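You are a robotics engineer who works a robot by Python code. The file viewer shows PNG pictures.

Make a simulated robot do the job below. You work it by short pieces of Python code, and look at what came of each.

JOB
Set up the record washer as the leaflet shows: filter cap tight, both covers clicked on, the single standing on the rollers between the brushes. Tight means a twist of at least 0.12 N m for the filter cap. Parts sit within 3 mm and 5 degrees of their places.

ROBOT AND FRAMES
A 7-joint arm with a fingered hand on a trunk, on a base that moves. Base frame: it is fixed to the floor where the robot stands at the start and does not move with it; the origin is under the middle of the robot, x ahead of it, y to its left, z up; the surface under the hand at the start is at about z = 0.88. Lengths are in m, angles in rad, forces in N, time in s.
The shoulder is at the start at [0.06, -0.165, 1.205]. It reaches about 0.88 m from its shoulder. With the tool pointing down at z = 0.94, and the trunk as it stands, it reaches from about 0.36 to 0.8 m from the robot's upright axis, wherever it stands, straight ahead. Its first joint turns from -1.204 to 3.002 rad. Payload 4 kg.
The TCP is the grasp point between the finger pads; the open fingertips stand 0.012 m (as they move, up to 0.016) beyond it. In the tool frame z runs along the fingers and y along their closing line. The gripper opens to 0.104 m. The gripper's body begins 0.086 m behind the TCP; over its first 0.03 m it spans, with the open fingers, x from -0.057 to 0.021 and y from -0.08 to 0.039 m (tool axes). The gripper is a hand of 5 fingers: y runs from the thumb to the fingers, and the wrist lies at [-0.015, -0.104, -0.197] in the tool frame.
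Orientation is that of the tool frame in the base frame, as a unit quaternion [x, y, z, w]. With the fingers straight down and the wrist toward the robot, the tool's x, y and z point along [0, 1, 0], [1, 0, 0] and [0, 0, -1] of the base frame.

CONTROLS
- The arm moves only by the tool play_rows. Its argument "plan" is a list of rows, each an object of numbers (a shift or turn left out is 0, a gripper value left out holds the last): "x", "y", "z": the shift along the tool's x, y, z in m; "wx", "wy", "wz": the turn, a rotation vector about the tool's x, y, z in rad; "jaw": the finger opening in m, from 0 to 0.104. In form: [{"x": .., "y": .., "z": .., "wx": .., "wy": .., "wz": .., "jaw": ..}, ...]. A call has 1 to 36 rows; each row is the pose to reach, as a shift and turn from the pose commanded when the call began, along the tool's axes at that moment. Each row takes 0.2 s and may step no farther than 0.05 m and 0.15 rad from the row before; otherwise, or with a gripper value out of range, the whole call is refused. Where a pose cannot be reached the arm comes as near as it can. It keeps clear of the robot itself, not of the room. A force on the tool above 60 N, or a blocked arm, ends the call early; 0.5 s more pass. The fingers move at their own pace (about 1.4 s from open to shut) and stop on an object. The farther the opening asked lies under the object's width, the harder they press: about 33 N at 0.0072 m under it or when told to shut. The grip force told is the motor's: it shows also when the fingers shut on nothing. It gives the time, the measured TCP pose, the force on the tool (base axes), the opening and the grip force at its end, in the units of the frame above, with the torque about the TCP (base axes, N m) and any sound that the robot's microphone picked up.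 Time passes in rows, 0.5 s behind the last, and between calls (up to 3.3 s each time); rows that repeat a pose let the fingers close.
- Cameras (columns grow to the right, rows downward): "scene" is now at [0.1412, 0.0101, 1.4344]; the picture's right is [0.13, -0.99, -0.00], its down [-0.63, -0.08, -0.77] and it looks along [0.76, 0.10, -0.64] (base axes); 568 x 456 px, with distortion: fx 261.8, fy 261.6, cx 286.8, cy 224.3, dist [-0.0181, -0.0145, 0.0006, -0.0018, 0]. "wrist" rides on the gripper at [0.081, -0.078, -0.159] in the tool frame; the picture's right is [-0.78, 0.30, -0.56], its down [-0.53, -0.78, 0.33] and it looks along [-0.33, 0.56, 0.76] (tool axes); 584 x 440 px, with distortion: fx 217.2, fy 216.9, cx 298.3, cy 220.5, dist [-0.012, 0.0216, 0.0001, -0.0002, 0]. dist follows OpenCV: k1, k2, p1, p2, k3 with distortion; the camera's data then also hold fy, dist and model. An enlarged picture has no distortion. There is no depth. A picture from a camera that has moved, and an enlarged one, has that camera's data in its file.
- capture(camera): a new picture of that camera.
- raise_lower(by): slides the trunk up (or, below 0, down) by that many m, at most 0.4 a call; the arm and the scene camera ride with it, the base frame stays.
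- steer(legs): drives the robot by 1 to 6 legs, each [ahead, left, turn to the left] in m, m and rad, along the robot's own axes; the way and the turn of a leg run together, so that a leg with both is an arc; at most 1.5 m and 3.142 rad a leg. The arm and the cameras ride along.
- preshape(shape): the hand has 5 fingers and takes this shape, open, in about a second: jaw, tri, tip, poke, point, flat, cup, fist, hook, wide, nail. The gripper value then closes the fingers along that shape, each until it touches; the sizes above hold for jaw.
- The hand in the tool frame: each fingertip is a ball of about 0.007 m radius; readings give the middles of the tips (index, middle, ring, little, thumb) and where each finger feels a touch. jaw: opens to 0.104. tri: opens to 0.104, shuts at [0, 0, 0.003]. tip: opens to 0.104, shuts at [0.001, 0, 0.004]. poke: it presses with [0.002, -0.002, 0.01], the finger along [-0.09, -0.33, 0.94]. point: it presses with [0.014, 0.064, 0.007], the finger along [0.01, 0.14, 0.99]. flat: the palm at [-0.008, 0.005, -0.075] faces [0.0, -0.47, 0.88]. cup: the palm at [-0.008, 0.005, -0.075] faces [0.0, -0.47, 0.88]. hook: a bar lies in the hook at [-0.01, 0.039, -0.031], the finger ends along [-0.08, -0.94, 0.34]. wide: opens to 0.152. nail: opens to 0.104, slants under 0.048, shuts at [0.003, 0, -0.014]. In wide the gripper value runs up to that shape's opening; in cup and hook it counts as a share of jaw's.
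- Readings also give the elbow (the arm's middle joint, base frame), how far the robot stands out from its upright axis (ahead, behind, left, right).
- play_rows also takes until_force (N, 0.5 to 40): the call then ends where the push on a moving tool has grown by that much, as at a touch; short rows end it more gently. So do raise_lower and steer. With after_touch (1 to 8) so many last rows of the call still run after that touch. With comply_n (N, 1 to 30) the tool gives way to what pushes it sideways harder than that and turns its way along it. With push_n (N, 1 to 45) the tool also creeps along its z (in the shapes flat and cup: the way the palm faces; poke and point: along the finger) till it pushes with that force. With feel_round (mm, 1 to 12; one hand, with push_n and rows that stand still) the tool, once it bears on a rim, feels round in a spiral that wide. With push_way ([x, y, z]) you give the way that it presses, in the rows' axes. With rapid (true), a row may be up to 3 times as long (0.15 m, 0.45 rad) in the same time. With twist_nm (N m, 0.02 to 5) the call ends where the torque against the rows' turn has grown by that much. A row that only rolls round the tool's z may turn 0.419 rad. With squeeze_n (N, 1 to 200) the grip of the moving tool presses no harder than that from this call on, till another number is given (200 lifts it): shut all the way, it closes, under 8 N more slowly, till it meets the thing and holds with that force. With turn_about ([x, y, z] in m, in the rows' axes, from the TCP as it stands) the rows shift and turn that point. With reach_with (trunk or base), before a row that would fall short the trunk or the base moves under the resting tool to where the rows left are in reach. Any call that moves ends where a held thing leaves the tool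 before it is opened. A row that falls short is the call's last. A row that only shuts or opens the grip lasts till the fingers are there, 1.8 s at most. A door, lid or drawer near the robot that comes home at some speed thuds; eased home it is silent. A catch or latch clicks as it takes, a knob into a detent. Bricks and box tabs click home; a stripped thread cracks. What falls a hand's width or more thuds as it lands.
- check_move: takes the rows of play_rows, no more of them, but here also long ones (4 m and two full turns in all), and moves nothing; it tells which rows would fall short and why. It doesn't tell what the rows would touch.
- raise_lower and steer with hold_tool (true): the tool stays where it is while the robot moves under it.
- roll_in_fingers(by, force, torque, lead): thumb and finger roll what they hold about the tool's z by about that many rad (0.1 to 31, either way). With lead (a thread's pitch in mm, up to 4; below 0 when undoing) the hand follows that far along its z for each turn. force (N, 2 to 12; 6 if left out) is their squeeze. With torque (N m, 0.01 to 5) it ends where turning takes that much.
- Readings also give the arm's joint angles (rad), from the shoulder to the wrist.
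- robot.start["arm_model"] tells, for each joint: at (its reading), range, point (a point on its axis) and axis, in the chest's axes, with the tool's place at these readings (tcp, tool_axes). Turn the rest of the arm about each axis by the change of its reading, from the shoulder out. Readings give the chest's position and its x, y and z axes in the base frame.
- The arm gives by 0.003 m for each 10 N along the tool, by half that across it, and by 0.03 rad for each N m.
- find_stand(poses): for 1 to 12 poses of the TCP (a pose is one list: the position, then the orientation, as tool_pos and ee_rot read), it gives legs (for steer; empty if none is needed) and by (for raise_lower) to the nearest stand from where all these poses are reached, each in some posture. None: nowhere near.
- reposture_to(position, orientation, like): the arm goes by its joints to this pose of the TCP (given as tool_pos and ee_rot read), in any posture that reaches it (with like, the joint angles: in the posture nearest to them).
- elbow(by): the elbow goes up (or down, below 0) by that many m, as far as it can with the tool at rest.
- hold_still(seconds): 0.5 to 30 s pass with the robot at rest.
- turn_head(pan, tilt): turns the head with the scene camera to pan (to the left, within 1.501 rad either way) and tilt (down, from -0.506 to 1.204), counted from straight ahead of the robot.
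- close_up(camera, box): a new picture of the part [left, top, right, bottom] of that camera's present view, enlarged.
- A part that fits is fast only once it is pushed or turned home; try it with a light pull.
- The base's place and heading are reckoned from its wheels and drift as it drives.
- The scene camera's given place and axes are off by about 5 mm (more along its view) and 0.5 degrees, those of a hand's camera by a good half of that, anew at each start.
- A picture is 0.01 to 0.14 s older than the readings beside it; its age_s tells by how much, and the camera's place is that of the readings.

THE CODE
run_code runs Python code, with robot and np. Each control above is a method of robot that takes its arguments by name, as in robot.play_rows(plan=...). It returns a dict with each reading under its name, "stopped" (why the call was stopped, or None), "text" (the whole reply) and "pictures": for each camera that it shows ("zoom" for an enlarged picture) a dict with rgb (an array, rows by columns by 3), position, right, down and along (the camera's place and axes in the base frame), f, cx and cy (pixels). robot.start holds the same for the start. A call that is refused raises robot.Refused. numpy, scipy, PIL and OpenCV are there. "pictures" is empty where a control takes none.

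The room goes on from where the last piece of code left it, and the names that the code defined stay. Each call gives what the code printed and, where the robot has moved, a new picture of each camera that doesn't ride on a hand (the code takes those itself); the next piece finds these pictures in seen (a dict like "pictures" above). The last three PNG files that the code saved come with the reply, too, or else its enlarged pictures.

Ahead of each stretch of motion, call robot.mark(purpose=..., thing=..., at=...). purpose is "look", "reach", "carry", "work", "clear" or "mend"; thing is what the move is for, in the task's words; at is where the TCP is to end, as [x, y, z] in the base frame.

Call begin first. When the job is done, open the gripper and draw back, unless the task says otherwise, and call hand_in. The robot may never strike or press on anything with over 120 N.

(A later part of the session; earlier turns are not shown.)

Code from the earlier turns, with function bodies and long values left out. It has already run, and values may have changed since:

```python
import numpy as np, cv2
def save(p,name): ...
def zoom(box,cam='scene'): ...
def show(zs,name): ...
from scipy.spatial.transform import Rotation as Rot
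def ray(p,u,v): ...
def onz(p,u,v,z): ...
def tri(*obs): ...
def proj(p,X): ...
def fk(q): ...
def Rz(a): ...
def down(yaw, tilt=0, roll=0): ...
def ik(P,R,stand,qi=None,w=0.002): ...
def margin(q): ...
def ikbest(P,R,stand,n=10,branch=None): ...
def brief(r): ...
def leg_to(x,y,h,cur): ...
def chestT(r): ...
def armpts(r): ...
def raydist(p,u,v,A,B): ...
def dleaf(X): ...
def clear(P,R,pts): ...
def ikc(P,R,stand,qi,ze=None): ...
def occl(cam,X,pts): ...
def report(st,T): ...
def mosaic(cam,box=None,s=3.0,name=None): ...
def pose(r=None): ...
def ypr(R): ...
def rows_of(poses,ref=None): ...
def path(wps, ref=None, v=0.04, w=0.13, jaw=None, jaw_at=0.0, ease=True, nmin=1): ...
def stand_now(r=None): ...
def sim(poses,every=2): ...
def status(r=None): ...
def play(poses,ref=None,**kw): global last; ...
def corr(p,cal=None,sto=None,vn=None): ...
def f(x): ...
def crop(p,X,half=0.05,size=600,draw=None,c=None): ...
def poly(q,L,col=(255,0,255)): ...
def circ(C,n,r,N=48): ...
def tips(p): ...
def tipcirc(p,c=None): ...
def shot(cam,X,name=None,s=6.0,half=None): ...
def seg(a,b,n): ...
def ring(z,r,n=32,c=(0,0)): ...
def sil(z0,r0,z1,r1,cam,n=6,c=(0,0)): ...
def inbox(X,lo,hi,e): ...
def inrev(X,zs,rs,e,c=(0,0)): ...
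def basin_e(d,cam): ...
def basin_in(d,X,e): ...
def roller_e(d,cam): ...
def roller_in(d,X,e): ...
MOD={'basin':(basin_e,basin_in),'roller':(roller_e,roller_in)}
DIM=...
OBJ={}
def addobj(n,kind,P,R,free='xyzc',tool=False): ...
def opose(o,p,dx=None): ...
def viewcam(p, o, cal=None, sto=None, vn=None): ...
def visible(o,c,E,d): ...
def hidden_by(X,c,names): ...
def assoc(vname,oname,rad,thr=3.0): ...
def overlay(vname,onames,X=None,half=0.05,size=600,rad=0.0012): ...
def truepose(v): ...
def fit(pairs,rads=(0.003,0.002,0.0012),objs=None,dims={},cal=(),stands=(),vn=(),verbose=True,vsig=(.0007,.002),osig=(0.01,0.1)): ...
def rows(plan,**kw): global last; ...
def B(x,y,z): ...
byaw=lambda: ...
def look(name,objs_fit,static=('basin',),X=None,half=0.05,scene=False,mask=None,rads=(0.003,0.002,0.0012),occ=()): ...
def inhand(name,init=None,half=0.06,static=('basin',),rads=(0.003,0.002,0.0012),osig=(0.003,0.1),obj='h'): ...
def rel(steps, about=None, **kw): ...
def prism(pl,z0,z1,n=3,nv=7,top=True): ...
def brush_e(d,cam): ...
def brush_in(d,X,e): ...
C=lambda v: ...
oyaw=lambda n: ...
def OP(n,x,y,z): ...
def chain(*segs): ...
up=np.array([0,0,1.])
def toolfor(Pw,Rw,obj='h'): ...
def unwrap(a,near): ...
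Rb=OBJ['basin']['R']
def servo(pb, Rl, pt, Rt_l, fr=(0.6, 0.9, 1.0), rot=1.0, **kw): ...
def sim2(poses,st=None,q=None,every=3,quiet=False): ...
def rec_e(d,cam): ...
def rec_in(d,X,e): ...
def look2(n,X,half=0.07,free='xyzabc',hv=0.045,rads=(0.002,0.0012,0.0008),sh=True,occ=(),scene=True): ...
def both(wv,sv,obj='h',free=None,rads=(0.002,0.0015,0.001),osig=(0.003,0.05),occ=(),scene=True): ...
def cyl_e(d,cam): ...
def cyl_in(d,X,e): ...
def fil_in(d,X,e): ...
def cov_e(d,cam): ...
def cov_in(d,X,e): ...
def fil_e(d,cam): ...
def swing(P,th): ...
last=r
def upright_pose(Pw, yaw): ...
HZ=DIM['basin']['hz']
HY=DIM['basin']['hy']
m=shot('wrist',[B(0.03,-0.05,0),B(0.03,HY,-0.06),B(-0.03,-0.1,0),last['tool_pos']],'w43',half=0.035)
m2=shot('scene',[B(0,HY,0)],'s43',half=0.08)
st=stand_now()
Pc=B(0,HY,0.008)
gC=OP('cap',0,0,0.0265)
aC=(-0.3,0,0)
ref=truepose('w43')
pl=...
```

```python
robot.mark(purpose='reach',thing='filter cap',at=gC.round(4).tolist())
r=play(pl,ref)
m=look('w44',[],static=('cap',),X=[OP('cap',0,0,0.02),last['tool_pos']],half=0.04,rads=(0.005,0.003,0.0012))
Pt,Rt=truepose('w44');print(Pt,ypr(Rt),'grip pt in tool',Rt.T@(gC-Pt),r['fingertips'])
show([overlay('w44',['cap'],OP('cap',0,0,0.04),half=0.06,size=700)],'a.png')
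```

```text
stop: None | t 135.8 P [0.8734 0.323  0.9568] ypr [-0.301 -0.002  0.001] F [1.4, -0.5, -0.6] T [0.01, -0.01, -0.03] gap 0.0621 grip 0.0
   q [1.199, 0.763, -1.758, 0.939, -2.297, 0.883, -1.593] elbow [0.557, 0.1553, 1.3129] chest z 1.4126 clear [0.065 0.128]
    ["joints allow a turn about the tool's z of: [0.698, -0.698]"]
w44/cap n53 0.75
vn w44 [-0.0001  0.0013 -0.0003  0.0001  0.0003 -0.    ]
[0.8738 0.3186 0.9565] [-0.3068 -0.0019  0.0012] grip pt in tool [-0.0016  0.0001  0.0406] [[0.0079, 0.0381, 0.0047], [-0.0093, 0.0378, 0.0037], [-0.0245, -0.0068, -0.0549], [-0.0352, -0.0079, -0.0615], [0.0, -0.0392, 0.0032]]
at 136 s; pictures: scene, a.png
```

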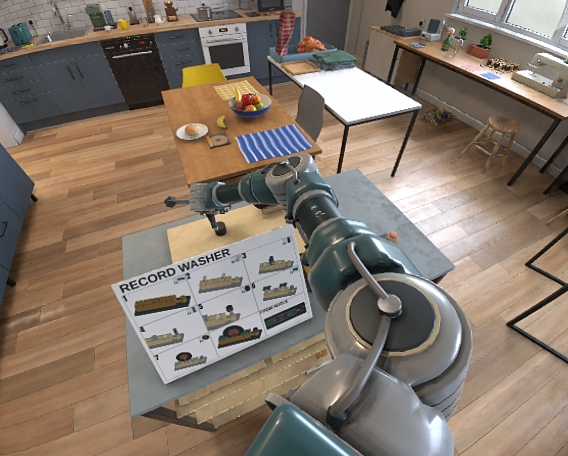

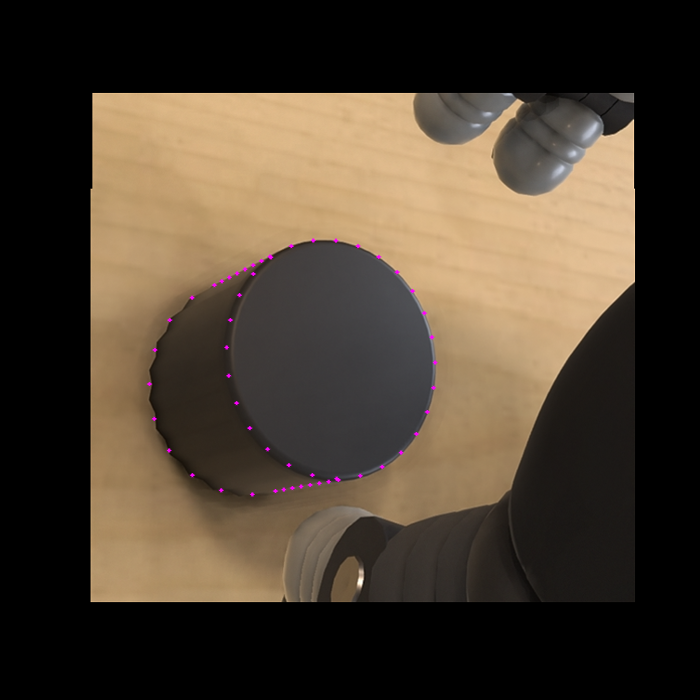

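```python
dw=Rt@(Rt.T@(gC-Pt)-[-0.0005,0.0,0.0])
r=rel([(dw*0.45,None,0.054),(dw*0.8,None,0.054),(dw*0.95,None,0.054),(dw,None,0.054)])
m=look('w45',[],static=('cap',),X=[OP('cap',0,0,0.01),last['tool_pos']],half=0.035,rads=(0.003,0.002,0.0012))
Pt,Rt=truepose('w45');e=Rt.T@(gC-Pt);print(Pt,ypr(Rt),'grip pt in tool',e)
if np.abs(e).max()<0.0035:
    r=rows([dict(jaw=0.0)],squeeze_n=12);print(r['fingertips'])
    addobj('h','cap',Rt.T@(OBJ['cap']['P']-Pt),Rt.T@OBJ['cap']['R'],free='xyzab',tool=True);print(OBJ['h']['P'])
    m=shot('wrist',[OP('cap',0,0,0.01),last['tool_pos']],'w46',half=0.035)
    fit([('w46','h'),],rads=(0.002,0.0012,0.0008),osig=(0.001,0.02))
    show([overlay('w46',['h'],pose()[0]-[0,0,0.005],half=0.045,size=700)],'a.png')
```

```text
stop: None | t 137.0 P [0.873  0.3215 0.9176] ypr [-0.301 -0.003  0.002] F [-0.2, 0.1, 1.0] T [-0.04, -0.01, -0.01] gap 0.0535 grip 0.0
   q [1.126, 0.688, -1.759, 0.799, -2.295, 0.799, -1.593] elbow [0.5513, 0.1738, 1.2898] chest z 1.4126 clear [0.037 0.131]
    ["joints allow a turn about the tool's z of: [0.524, -0.524]"]
w45/cap n53 0.56
vn w45 [-0.      0.0003  0.     -0.0002  0.0001 -0.    ]
[0.8735 0.3161 0.9176] [-0.3068 -0.0032  0.0021] grip pt in tool [ 0.0008 -0.0004  0.0018]
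stop: None | t 138.3 P [0.8729 0.3211 0.9174] ypr [-0.301 -0.003  0.002] F [-1.0, 0.2, 0.1] T [-0.01, -0.01, 0.01] gap 0.032 grip 12.4
   q [1.126, 0.688, -1.759, 0.799, -2.295, 0.798, -1.593] elbow [0.5526, 0.1772, 1.2909] chest z 1.4126 clear [0.037 0.131]
    ['mean force: [-0.3, -0.01, 0.12]', 'touch: [[0.0087, 0.0177, 0.0052], [-0.007, 0.0169, 0.0039], -, -, [-0.0003, -0.0219, 0.0029]]', "joints allow a turn about the tool's z of: [0.524, -0.524]"]
[[0.0097, 0.0228, 0.0044], [-0.008, 0.0213, 0.0039], [-0.0249, -0.0066, -0.0561], [-0.0366, -0.008, -0.0633], [-0.0013, -0.0281, 0.0026]]
[ 0.0008 -0.0003  0.0283]
w46/h n48 0.56
h P [ 0.001  -0.0025  0.0293] x [0.302 0.953 0.014] z [-0.016  0.02  -1.   ] sd [0.0003 0.0004 0.0005 0.0088 0.0083]
at 138 s; pictures: scene, a.png
```

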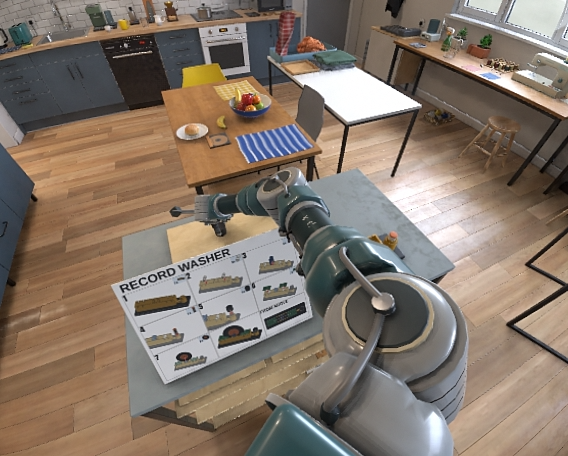

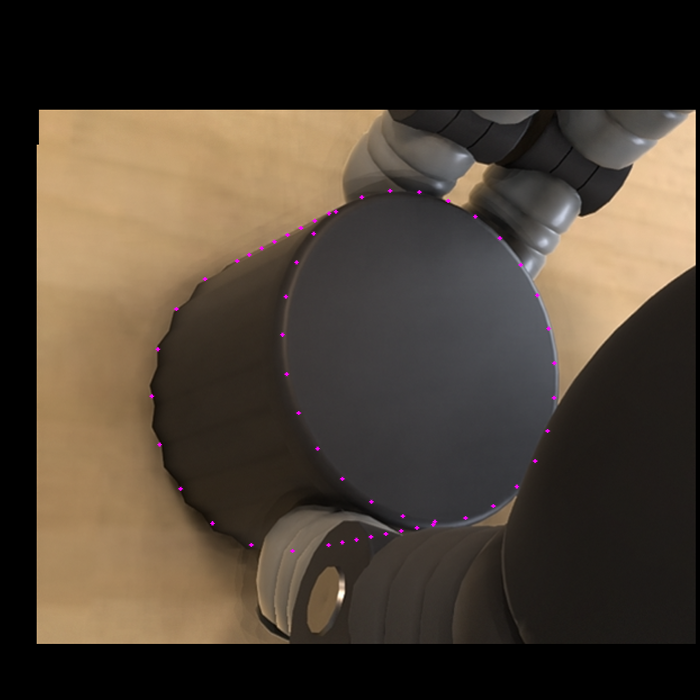

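```python
def cap_e(d,cam): return np.vstack([ring(d['H'],d['rt'],32),ring(0,d['r'],28),sil(0,d['r'],d['H']-0.002,d['r'],cam,8)])
MOD['cap']=(cap_e,cyl_in);DIM['cap']['rt']=0.0202
fit([('s1','cap'),('s2','cap'),('w1','cap'),('w3','cap'),('w44','cap'),('w45','cap'),('s39r','cap')],dims={'cap':'all'},vn=['w44','w45'],rads=(0.0012,0.0008))
fit([('w46','h'),],rads=(0.001,0.0008),osig=(0.001,0.02))
Ph,Rh=upright_pose(B(0,HY,0.02),-0.9);aH=tuple(ypr(Rh));print(Ph,aH)
robot.mark(purpose='carry',thing='filter cap',at=(Ph-0.034*up).round(4).tolist())
ref=truepose('w45');P0=ref[0]
pl=path([(P0+[-0.003,-0.003,0.045],aC),([0.82,0.2,1.02],(-0.5,0,0)),([0.76,-0.02,1.045],(-0.8,0,0)),(Ph+[0.02,0.005,0.02],aH),(Ph,aH)],ref=ref,v=0.042)
print(len(pl));q=sim2(pl,quiet=True)
r=play(pl,ref)
def look3(n,free,occ,X,hv=0.045,init=None):
    wv,sv='w%s'%n,'s%s'%n
    m=shot('wrist',[B(0.03,-0.04,0),B(0.03,HY,-0.06),B(-0.03,-0.1,0),last['tool_pos']],wv,half=0.04);m['occ']=['h']+occ
    fit([(wv,'basin')],objs=[],vn=[wv],rads=(0.003,0.002,0.0012),vsig=(.001,.002),verbose=False)
    fit([(wv,'h')],rads=(0.002,0.0012),osig=(0.001,0.03),verbose=False)
    m=shot('scene',[B(0,-0.12,0)],sv,half=0.08);m['occ']=['h']+occ
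    out=both(wv,sv,free=free,rads=(0.0025,0.0015,0.001,0.0008),occ=occ)
    show([overlay(wv,['basin','tmp'],X,hv,800),overlay(sv,['basin','tmp'],X,hv,800)],'a.png');return out
pb,Rl=look3(47,'xyzab',['fil','r1','b1','b2'],B(0,HY,0.015),0.05)
```

```text
s1/cap n63 0.26; s2/cap n63 0.15; w1/cap n62 0.34; w3/cap n62 0.72; w44/cap n62 0.79; w45/cap n62 0.50; s39r/cap n63 0.42
cap P [0.8733 0.317  0.8894] x [1. 0. 0.] z [0. 0. 1.] sd [0.0001 0.0001 0.0003]
cap {'r': 20.6, 'H': 35.3, 'rt': 20.4}
vn w44 [-0.0001  0.0013 -0.0004  0.0001  0.0003 -0.    ]
vn w45 [-0.      0.0002  0.     -0.0002  0.0001 -0.    ]
w46/h n57 0.42
h P [ 0.0011 -0.0027  0.0288] x [0.302 0.953 0.011] z [-0.01   0.014 -1.   ] sd [0.0003 0.0003 0.0005 0.0072 0.0073]
[ 0.6    -0.2225  1.0055] (np.float64(-0.8999305965235058), np.float64(0.01422922084396494), np.float64(-0.00975482156382984))
19
   worst e,margin,clear [0.    0.369 0.05  0.081] end q [ 1.22  2.   -2.15  1.57 -2.49  0.57 -1.26] elbow [ 0.32 -0.13  1.45]
stop: None | t 143.2 P [ 0.6049 -0.2201  1.0054] ypr [-0.889  0.017 -0.006] F [-0.1, 0.2, 0.3] T [-0.02, 0.02, -0.01] gap 0.0305 grip 12.3
   q [1.241, 1.997, -2.147, 1.576, -2.512, 0.585, -1.255] elbow [0.3147, -0.1298, 1.4453] chest z 1.4142 clear [0.269 0.206]
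    ['touch: [[0.0089, 0.018, 0.005], [-0.0062, 0.0158, 0.0045], -, -, [0.0023, -0.0222, 0.0035]]', "joints allow a turn about the tool's z of: [2.269, -2.094]"]
w47/tmp n53 0.67; w47/basin n149 0.60; s47/tmp n52 0.48; s47/basin n226 0.28
tmp P [ 0.6044 -0.2206  0.9769] x [ 0.831 -0.556  0.016] z [-0.001  0.027  1.   ] sd [0.0002 0.0003 0.0004 0.0075 0.0072]
vn w47 [ 0.0005  0.0003 -0.0007 -0.0001 -0.0014 -0.0007]
vn s47 [ 0.0001 -0.0003 -0.0002  0.0003 -0.0002  0.0008]
IN BASIN [ 0.0051 -0.1804  0.0202] x [ 0.822  -0.5693  0.016 ] z [-0.0009  0.0268  0.9996] | in tool [ 0.0035 -0.0021  0.0277]
at 143 s; pictures: scene, a.png
```

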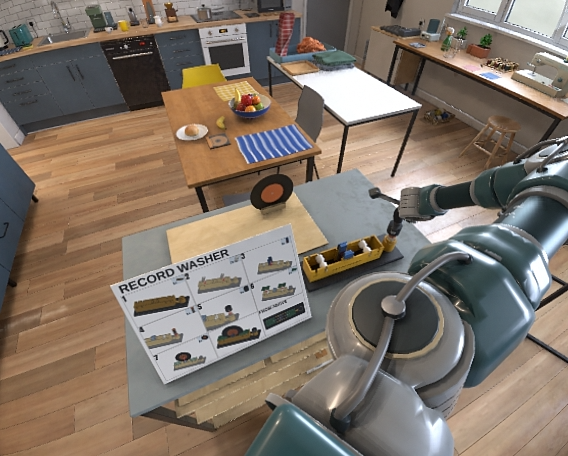

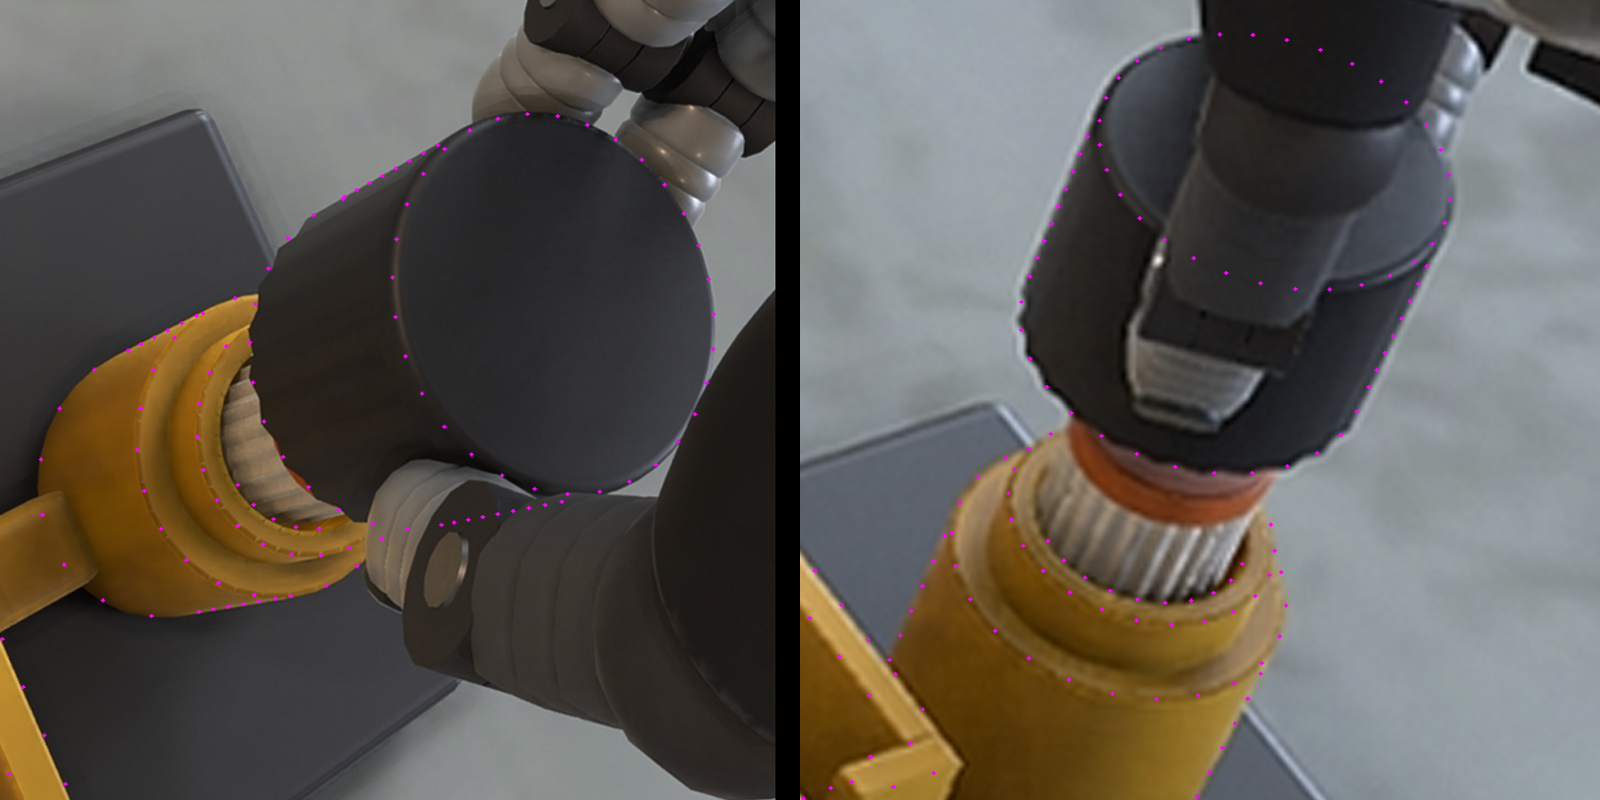

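```python
def level(Rl):
    ax=np.cross(Rl[:,2],up);return Rot.from_rotvec(ax).as_matrix()@Rl
w=Rb@np.cross(Rl[:,2],up)*0.85;d=Rb@(np.array([0.0006,HY,HZ+0.0035])-pb);print(d,w)
r=rel([(np.r_[d[:2]*0.7,-0.002],w*0.7),(np.r_[d[:2],-0.007],w),(np.r_[d[:2],d[2]*0.65],w),(np.r_[d[:2],d[2]*0.92],w),(d,w)],about=OBJ['h']['P'])
pb,Rl=look3(48,'xyzab',['fil','r1','b1','b2'],B(0,HY,0.0),0.045)
```

```text
[-0.0045  0.0004 -0.0264] [0.0228 0.0011 0.    ]
stop: None | t 144.6 P [ 0.6014 -0.2201  0.9776] ypr [-0.89   0.001  0.002] F [0.3, 0.1, 0.8] T [-0.03, 0.02, -0.01] gap 0.0305 grip 11.9
   q [1.316, 1.957, -2.271, 1.522, -2.553, 0.538, -1.192] elbow [0.3206, -0.1278, 1.4298] chest z 1.4144 clear [0.27  0.207]
    ['touch: [[0.0091, 0.0178, 0.0044], [-0.0075, 0.0167, 0.0039], -, -, [0.0006, -0.0217, 0.0028]]', "joints allow a turn about the tool's z of: [2.094, -1.222]"]
w48/tmp n55 0.53; w48/basin n125 0.46; s48/tmp n53 0.39; s48/basin n195 0.26
tmp P [ 0.5998 -0.2213  0.9499] x [ 0.831 -0.556  0.005] z [0.001 0.011 1.   ] sd [0.0002 0.0003 0.0004 0.0075 0.0071]
vn w48 [ 0.0012  0.0009 -0.0002 -0.0008 -0.0023 -0.0012]
vn s48 [ 0.     -0.0002 -0.0002  0.0004 -0.0004  0.0007]
IN BASIN [ 0.0005 -0.181  -0.0068] x [ 0.8218 -0.5698  0.005 ] z [0.0015 0.0109 0.9999] | in tool [ 0.0011 -0.0018  0.0275]
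at 145 s; pictures: scene, a.png
```

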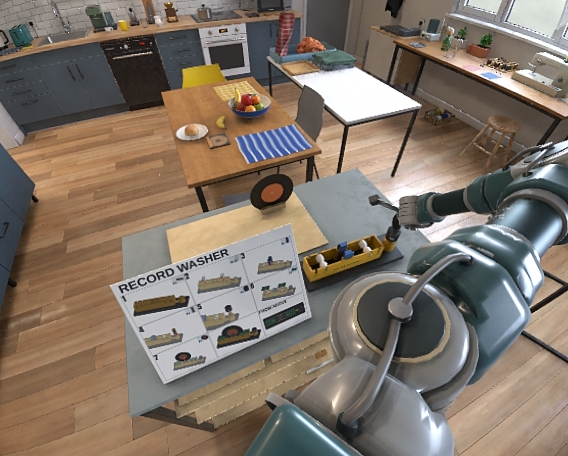

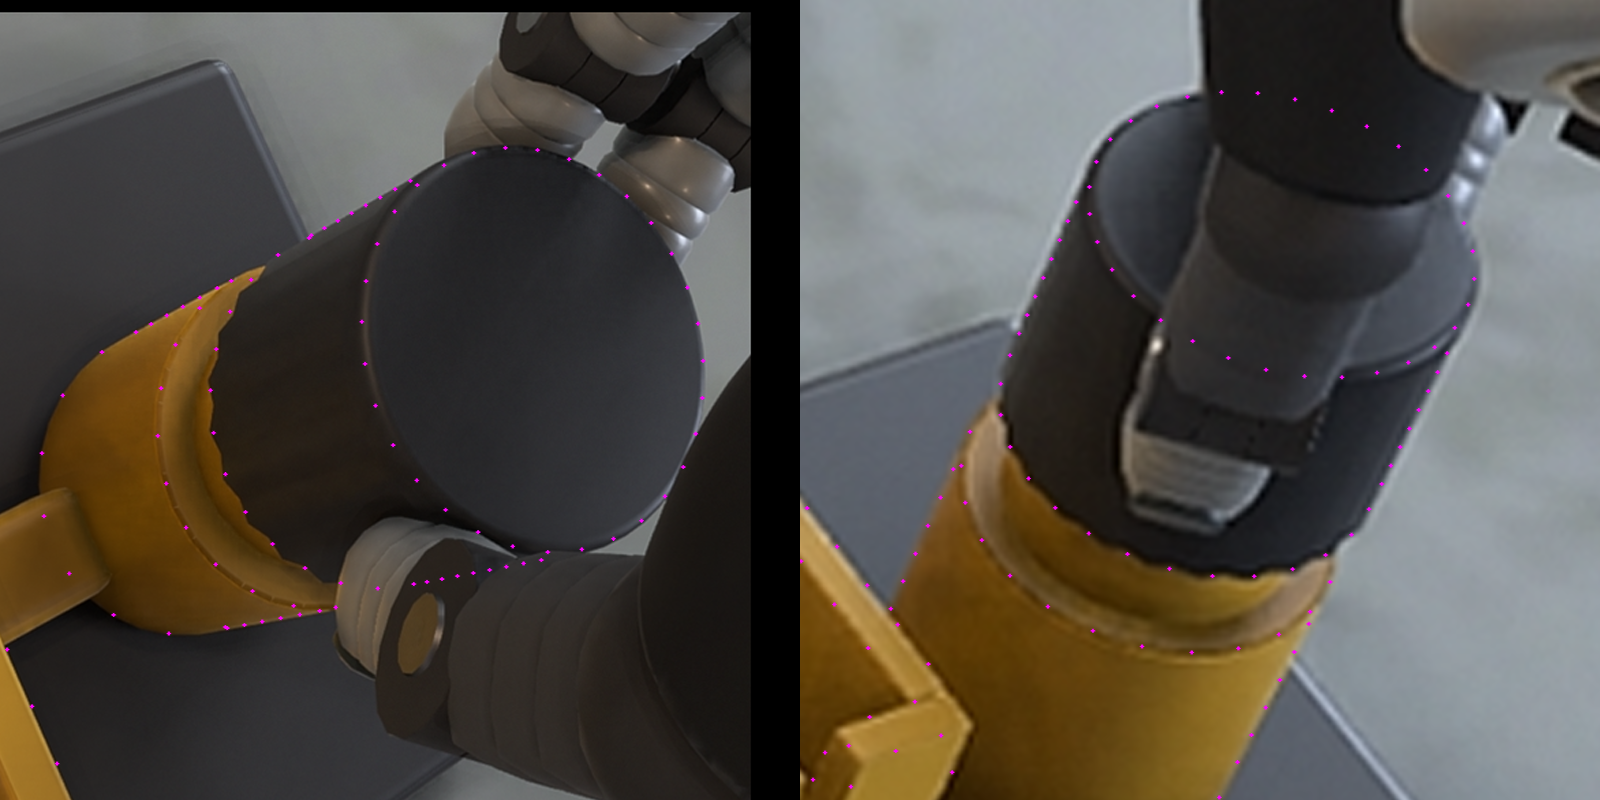

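```python
c=Rb@np.array([-0.0003,0.0007,0]);w=Rb@np.cross(Rl[:,2],up)*0.7
r=rel([(c+[0,0,z],w) for z in (-0.001,-0.003,-0.005,-0.007,-0.009,-0.011,-0.013)],about=OBJ['h']['P'],until_force=3)
pb,Rl=look3(49,'xyzab',['fil','r1','b1','b2'],B(0,HY,0.0),0.045)
```

```text
stop: stopped in row 5: the force on the tool changed by as much as was asked; the commanded pose now lies on the row's line, as far along as the tool got | t 146.1 P [ 0.6015 -0.22    0.9718] ypr [-0.887 -0.004  0.012] F [-0.1, 0.4, -1.2] T [-0.01, 0.0, -0.04] gap 0.0316 grip 11.8
   q [1.328, 1.944, -2.297, 1.508, -2.562, 0.52, -1.169] elbow [0.3265, -0.1278, 1.4278] chest z 1.4144 clear [0.269 0.208]
    ['touch: [[0.0075, 0.0185, 0.004], [-0.0067, 0.0168, 0.0039], -, -, [0.0011, -0.0217, 0.0029]]', "joints allow a turn about the tool's z of: [2.094, -1.047]", "stopped in row 5: the force on the tool changed by as much as was asked; the commanded pose now lies on the row's line, as far along as the tool got"]
w49/tmp n55 0.60; w49/basin n122 0.46; s49/tmp n53 0.50; s49/basin n192 0.23
tmp P [ 0.5997 -0.2204  0.9443] x [ 0.833 -0.553  0.014] z [-0.011  0.008  1.   ] sd [0.0002 0.0003 0.0004 0.0072 0.0068]
vn w49 [ 0.0001  0.0001  0.0002 -0.0014 -0.0014 -0.0003]
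vn s49 [ 0.     -0.0002 -0.0002  0.0002 -0.0003  0.0009]
IN BASIN [ 0.0004 -0.1801 -0.0124] x [ 0.8238 -0.5667  0.0138] z [-0.011   0.0085  0.9999] | in tool [ 0.0025 -0.0023  0.0278]
at 146 s; pictures: scene, a.png
```

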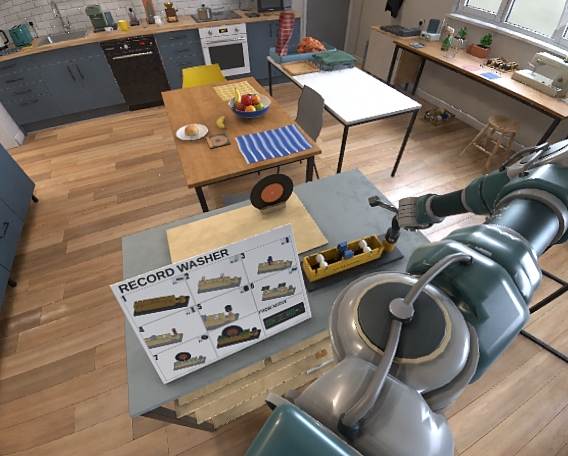

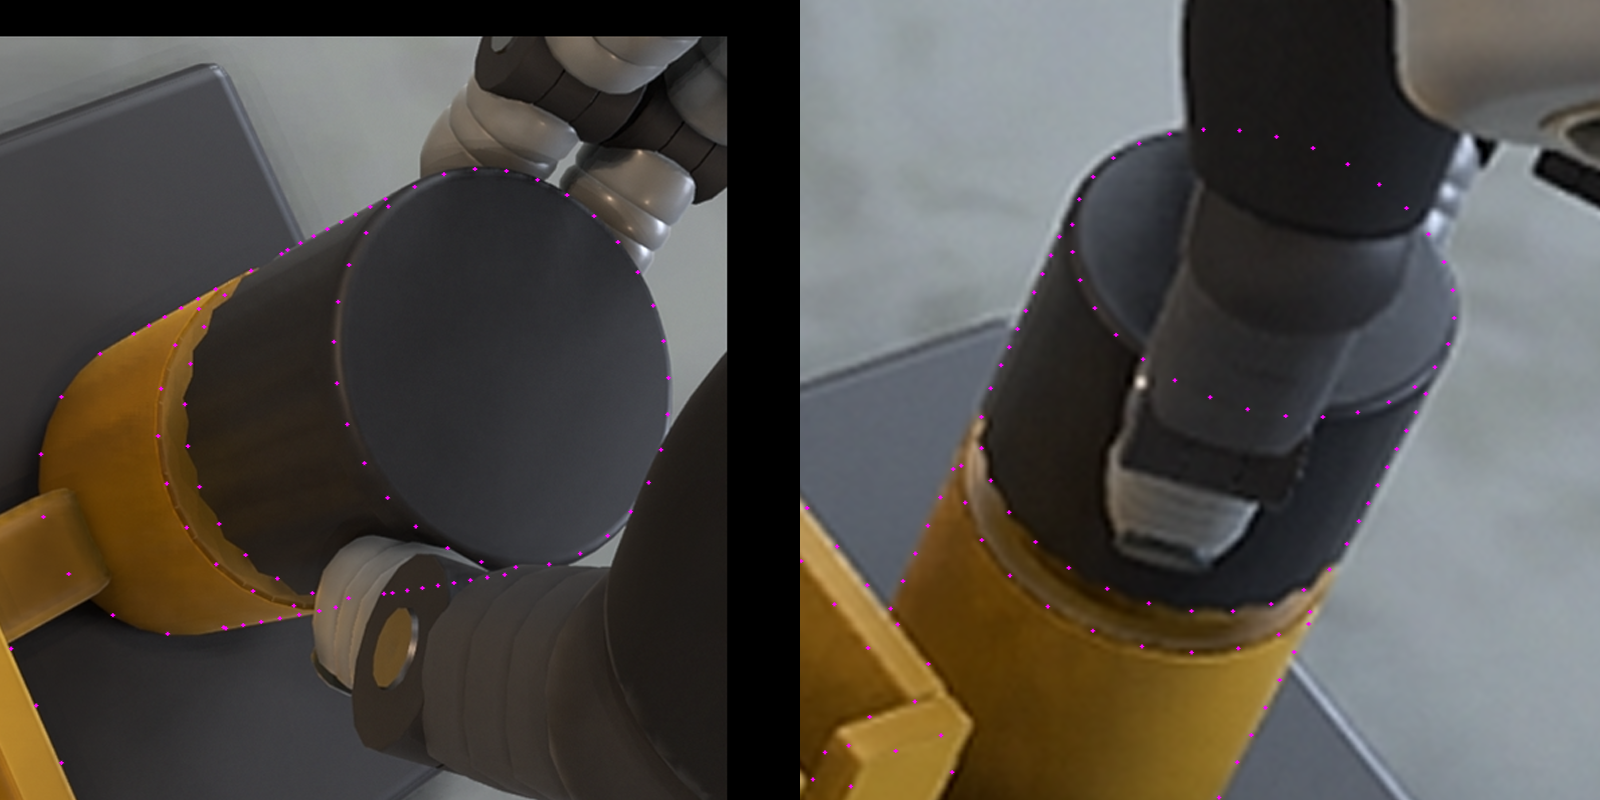

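```python
robot.mark(purpose='work',thing='filter cap',at=(pose()[0]-0.006*up).round(4).tolist())
def twist(total,step=0.14,about=None,dz=0.0,**kw):
    n=int(np.ceil(abs(total)/step));about=OBJ['h']['P'] if about is None else about
    return rel([([0,0,dz*(i+1)/n],[0,0,total*(i+1)/n]) for i in range(n)],about=about,**kw)
r=twist(-2.05,about=np.array([0.002,-0.002,0.0278]),push_n=3,twist_nm=0.2);print(r['fingertips'])
def capview(n):
    wv,sv='w%s'%n,'s%s'%n
    m=shot('wrist',[B(0,HY,-0.03),last['tool_pos']],wv,half=0.06);m2=shot('scene',[B(0,-0.12,0)],sv,half=0.08)
    show([crop(m,B(0,HY,0),0.05,700),crop(m2,B(0,HY,0),0.05,700)],'a.png')
capview(50)
```

```text
stop: None | t 149.6 P [ 0.5989 -0.2159  0.9704] ypr [-2.942 -0.     0.013] F [-2.3, -0.4, 1.9] T [-0.01, -0.02, 0.0] gap 0.0305 grip 11.8
   q [1.044, 1.358, -2.297, 0.616, -0.857, 1.403, -0.548] elbow [0.4753, -0.0315, 1.3585] chest z 1.4129 clear [0.229 0.284]
    ['touch: [[0.0079, 0.0177, 0.0038], [-0.0078, 0.0169, 0.0036], -, -, [0.0003, -0.0218, 0.0029]]', "joints allow a turn about the tool's z of: [0.175, -3.142]"]
[[0.0093, 0.0212, 0.0027], [-0.0083, 0.0211, 0.0041], [-0.0247, -0.0047, -0.0652], [-0.0375, -0.005, -0.0703], [0.0002, -0.0261, 0.0034]]
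at 150 s; pictures: scene, a.png
```

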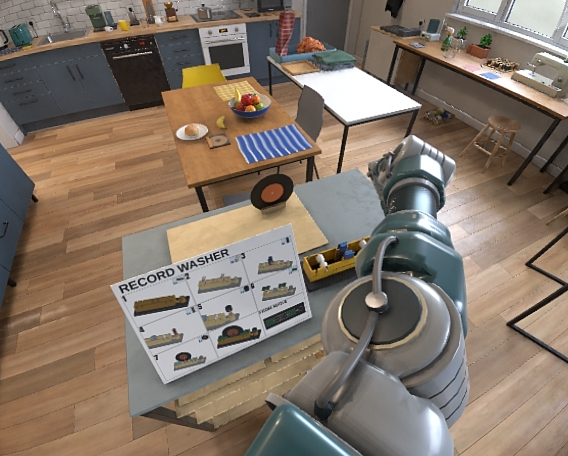

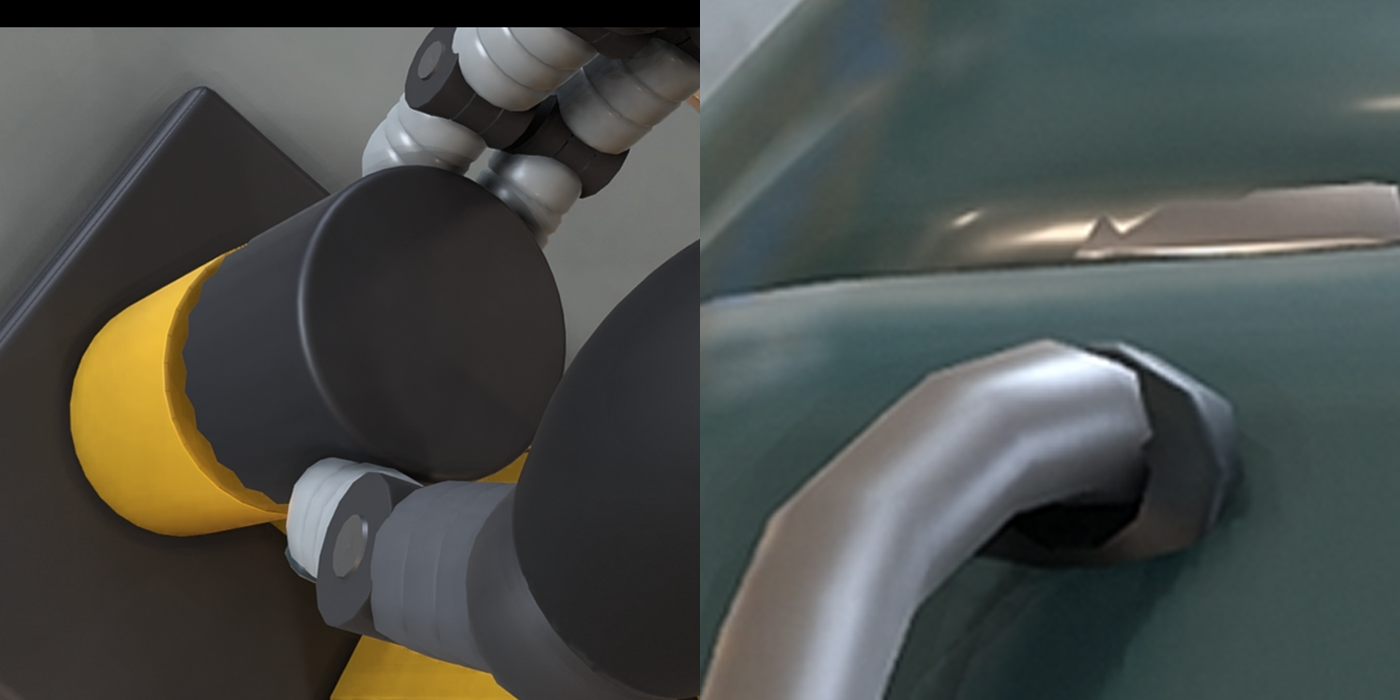

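```python
AB=[0.0015,-0.002,0.0]
def windback(ang,dz=0.0):
    n=int(np.ceil(ang/0.28));s=np.linspace(0,1,n+2)[1:];s=0.5-0.5*np.cos(np.pi*s);s=0.5*s+0.5*np.linspace(0,1,n+2)[1:]
    plan=[dict(jaw=0.052)]+[dict(wz=round(float(-ang*f),4),jaw=0.052) for f in s]
    return rows(plan,turn_about=AB)
try: r=windback(2.05)
except robot.Refused as e:
    print('refused',e)
    r=rows([dict(jaw=0.052)]+[dict(wz=-2.05*(i+1)/15,jaw=0.052) for i in range(15)],turn_about=AB)
OBJ['cap_old']=dict(OBJ['cap']);addobj('cap','cap',B(0,HY,-0.014),np.eye(3),free='xyzab')
def capfit(n,scene=True):
    wv,sv='w%s'%n,'s%s'%n;occ=['cap','r1','b1','b2','basin']
    m=shot('wrist',[B(0.03,-0.04,0),B(0.03,HY,-0.06),B(-0.03,-0.1,0),last['tool_pos']],wv,half=0.04);m['occ']=occ
    m=shot('scene',[B(0,-0.12,0)],sv,half=0.08);m['occ']=occ
    vs=[wv,sv] if scene else [wv]
    for v in vs: fit([(v,'basin')],objs=[],vn=[v],rads=(0.003,0.002,0.0012),vsig=(.001,.003),verbose=False)
    fit([(v,'cap') for v in vs],rads=(0.002,0.0012,0.0008),osig=(0.002,0.02))
    Pt,Rt=truepose(wv);print('cap in basin',Rb.T@(OBJ['cap']['P']-OBJ['basin']['P']),'in tool',Rt.T@(OBJ['cap']['P']-Pt))
    show([overlay(v,['basin','cap'],B(0,HY,0),0.045,700) for v in vs],'a.png');return Rt.T@(OBJ['cap']['P']-Pt)
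e=capfit(51)
```

```text
stop: None | t 153.0 P [ 0.6008 -0.2175  0.9701] ypr [-0.886  0.008 -0.001] F [-0.1, 0.5, 0.3] T [0.03, 0.01, 0.02] gap 0.0529 grip 0.0
   q [1.082, 1.868, -2.19, 1.517, -2.66, 0.49, -0.934] elbow [0.3548, -0.1186, 1.4464] chest z 1.4154 clear [0.263 0.203]
    ["joints allow a turn about the tool's z of: [2.094, -1.047]"]
w51/cap n59 0.43; s51/cap n54 0.61
cap P [ 0.5993 -0.2201  0.944 ] x [1.    0.    0.002] z [-0.002  0.008  1.   ] sd [0.0001 0.0002 0.0003 0.0068 0.006 ]
cap in basin [ 0.0001 -0.1797 -0.0127] in tool [ 0.0013 -0.0003  0.0266]
at 153 s; pictures: scene, a.png
```

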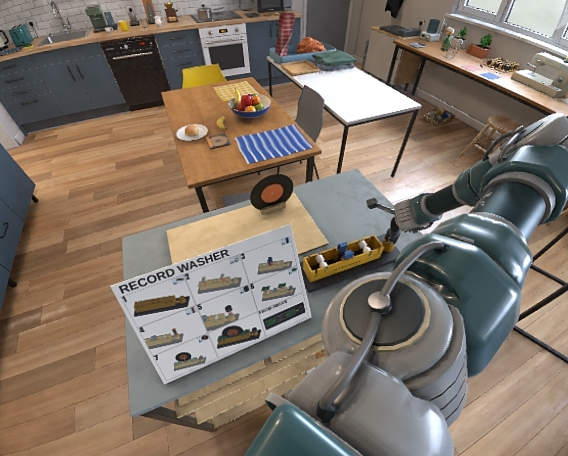

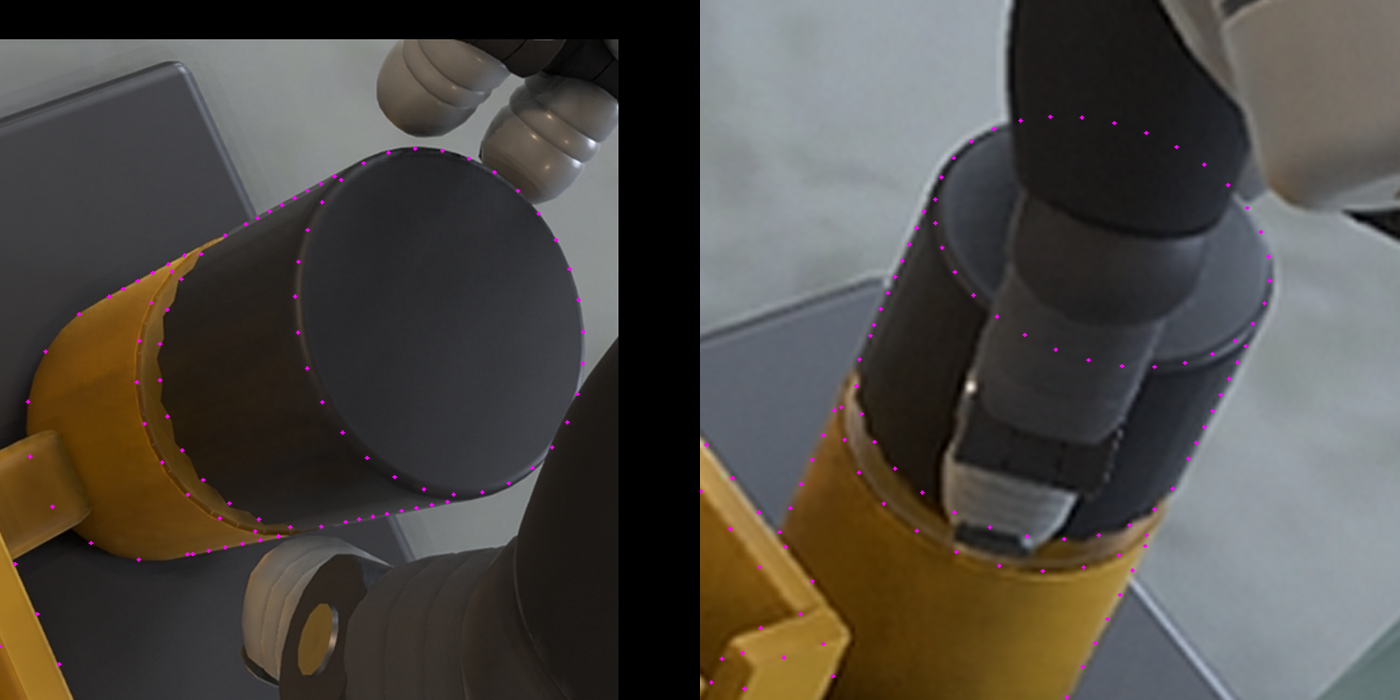

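```python
r=rows([dict(jaw=0.0)],squeeze_n=12)
r=twist(-2.05,about=np.array([0.0012,-0.0008,0.0266]),push_n=3,twist_nm=0.2);print(r['fingertips'])
capview(52)
```

```text
stop: None | t 154.7 P [ 0.6009 -0.2179  0.9701] ypr [-0.89   0.009  0.001] F [0.3, -0.7, 0.5] T [0.02, -0.02, -0.02] gap 0.0321 grip 8.3
   q [1.082, 1.868, -2.19, 1.517, -2.658, 0.49, -0.932] elbow [0.3548, -0.1186, 1.4464] chest z 1.4154 clear [0.263 0.203]
    ['mean force: [0.35, -0.39, 0.05]', 'touch: [[0.0089, 0.0193, 0.0054], [-0.0069, 0.0192, 0.0044], -, -, [0.001, -0.021, 0.0032]]', "joints allow a turn about the tool's z of: [2.094, -1.047]"]
stop: None | t 158.4 P [ 0.6003 -0.2157  0.9688] ypr [-2.939  0.011 -0.001] F [-3.0, 0.5, 2.1] T [-0.05, 0.0, -0.02] gap 0.0337 grip 11.7
   q [0.838, 1.332, -2.012, 0.529, -0.937, 1.463, -0.569] elbow [0.4711, -0.0297, 1.3395] chest z 1.4159 clear [0.222 0.285]
    ['touch: [[0.0086, 0.0187, 0.0038], [-0.0071, 0.0187, 0.004], -, -, [0.0009, -0.0196, 0.0031]]', "joints allow a turn about the tool's z of: [0.0, -3.142]"]
[[0.0079, 0.0241, 0.0038], [-0.0096, 0.023, 0.0037], [-0.025, -0.0033, -0.0657], [-0.0372, -0.0054, -0.0702], [-0.0001, -0.0263, 0.0031]]
at 158 s; pictures: scene, a.png
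```

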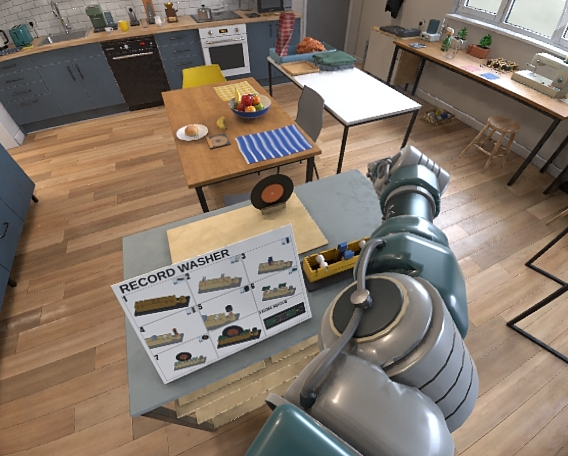

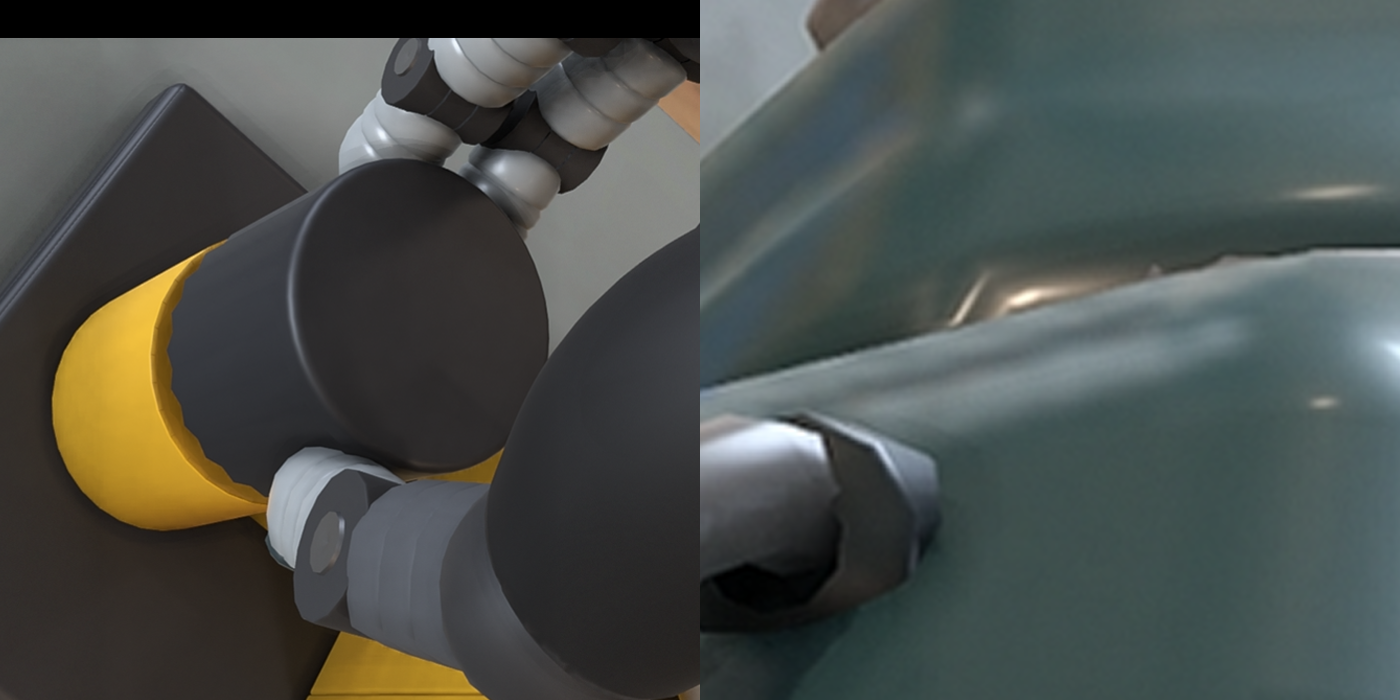

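```python
AB=[0.001,-0.0005,0.0]
r=windback(2.05);e=capfit(53)
```

```text
stop: None | t 162.2 P [ 0.5999 -0.2163  0.9677] ypr [-0.887 -0.003 -0.014] F [0.5, 0.2, 0.2] T [0.0, 0.01, 0.0] gap 0.0519 grip 0.0
   q [0.935, 1.838, -2.098, 1.511, -2.644, 0.464, -0.89] elbow [0.3711, -0.1103, 1.4487] chest z 1.4143 clear [0.262 0.202]
    ["joints allow a turn about the tool's z of: [2.094, -1.047]"]
w53/cap n58 0.60; s53/cap n50 0.60
cap P [ 0.5991 -0.2198  0.9431] x [ 1.    -0.    -0.006] z [0.006 0.005 1.   ] sd [0.0002 0.0002 0.0003 0.0068 0.0064]
cap in basin [-0.0002 -0.1795 -0.0136] in tool [0.0001 0.0002 0.0239]
at 162 s; pictures: scene, a.png
```

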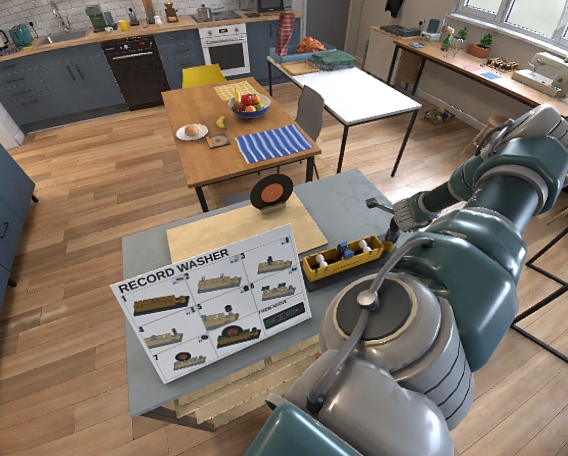

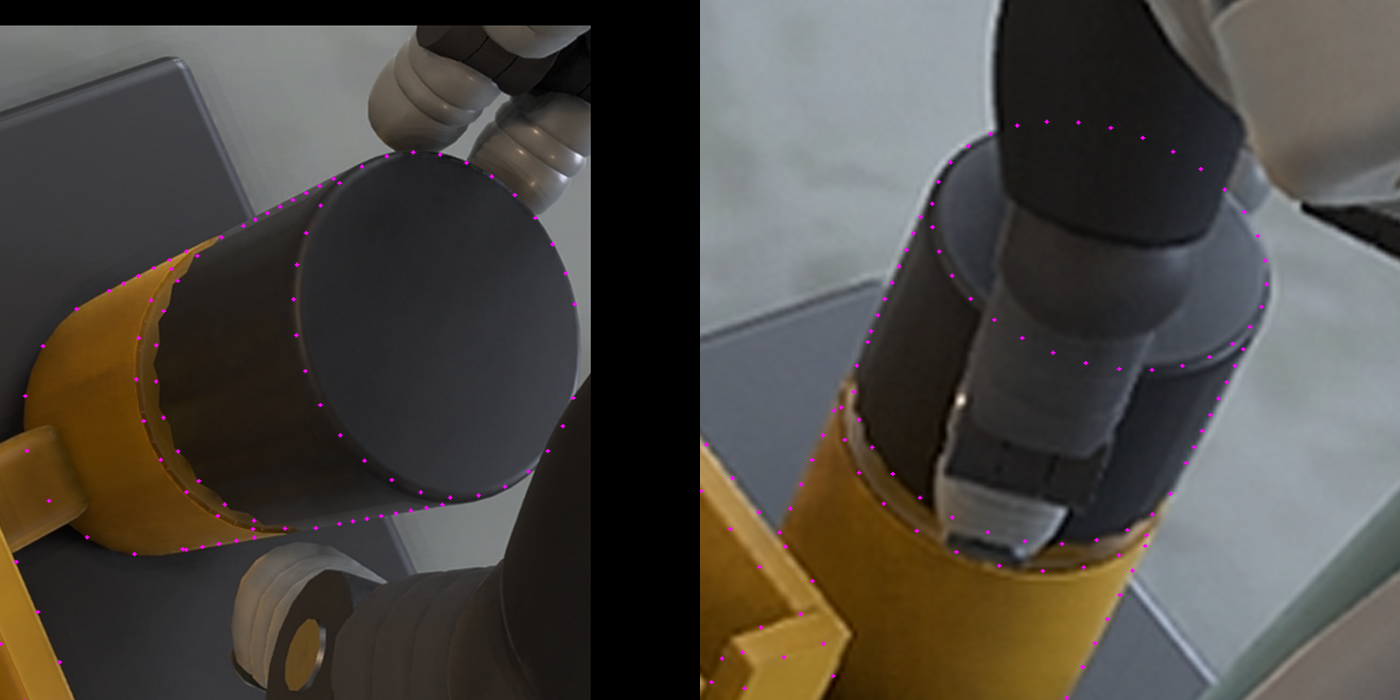

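```python
r=rows([dict(z=-0.0015,jaw=0.048),dict(z=-0.0015,jaw=0.0)],squeeze_n=12)
r=twist(-2.0,about=np.array([0.0003,-0.0005,0.026]),push_n=2,twist_nm=0.2);print(r['fingertips'])
capview(54)
```

```text
stop: None | t 163.5 P [ 0.5999 -0.2178  0.9708] ypr [-0.892 -0.005 -0.013] F [-0.3, -0.8, -0.2] T [0.01, 0.02, -0.02] gap 0.0341 grip 12.1
   q [0.932, 1.843, -2.087, 1.515, -2.634, 0.468, -0.899] elbow [0.3678, -0.1121, 1.4504] chest z 1.4143 clear [0.262 0.204]
    ['touch: [[0.0074, 0.019, 0.004], [-0.0077, 0.0182, 0.0044], -, -, [0.0013, -0.0204, 0.0035]]', "joints allow a turn about the tool's z of: [2.094, -1.047]"]
stop: None | t 166.9 P [ 0.5999 -0.2164  0.9684] ypr [-2.893 -0.006 -0.018] F [-4.3, 2.0, 2.9] T [0.0, 0.02, 0.02] gap 0.0327 grip 12.3
   q [0.785, 1.375, -1.876, 0.59, -1.031, 1.447, -0.585] elbow [0.4653, -0.0416, 1.3487] chest z 1.4132 clear [0.231 0.287]
    ['touch: [[0.0077, 0.0193, 0.0041], [-0.0081, 0.0173, 0.003], -, -, [0.0011, -0.0213, 0.0024]]', "joints allow a turn about the tool's z of: [0.175, -2.967]"]
[[0.0088, 0.0231, 0.0038], [-0.0087, 0.0226, 0.0042], [-0.0252, -0.0052, -0.0653], [-0.0368, -0.0064, -0.0701], [0.0, -0.0258, 0.0024]]
at 167 s; pictures: scene, a.png
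```

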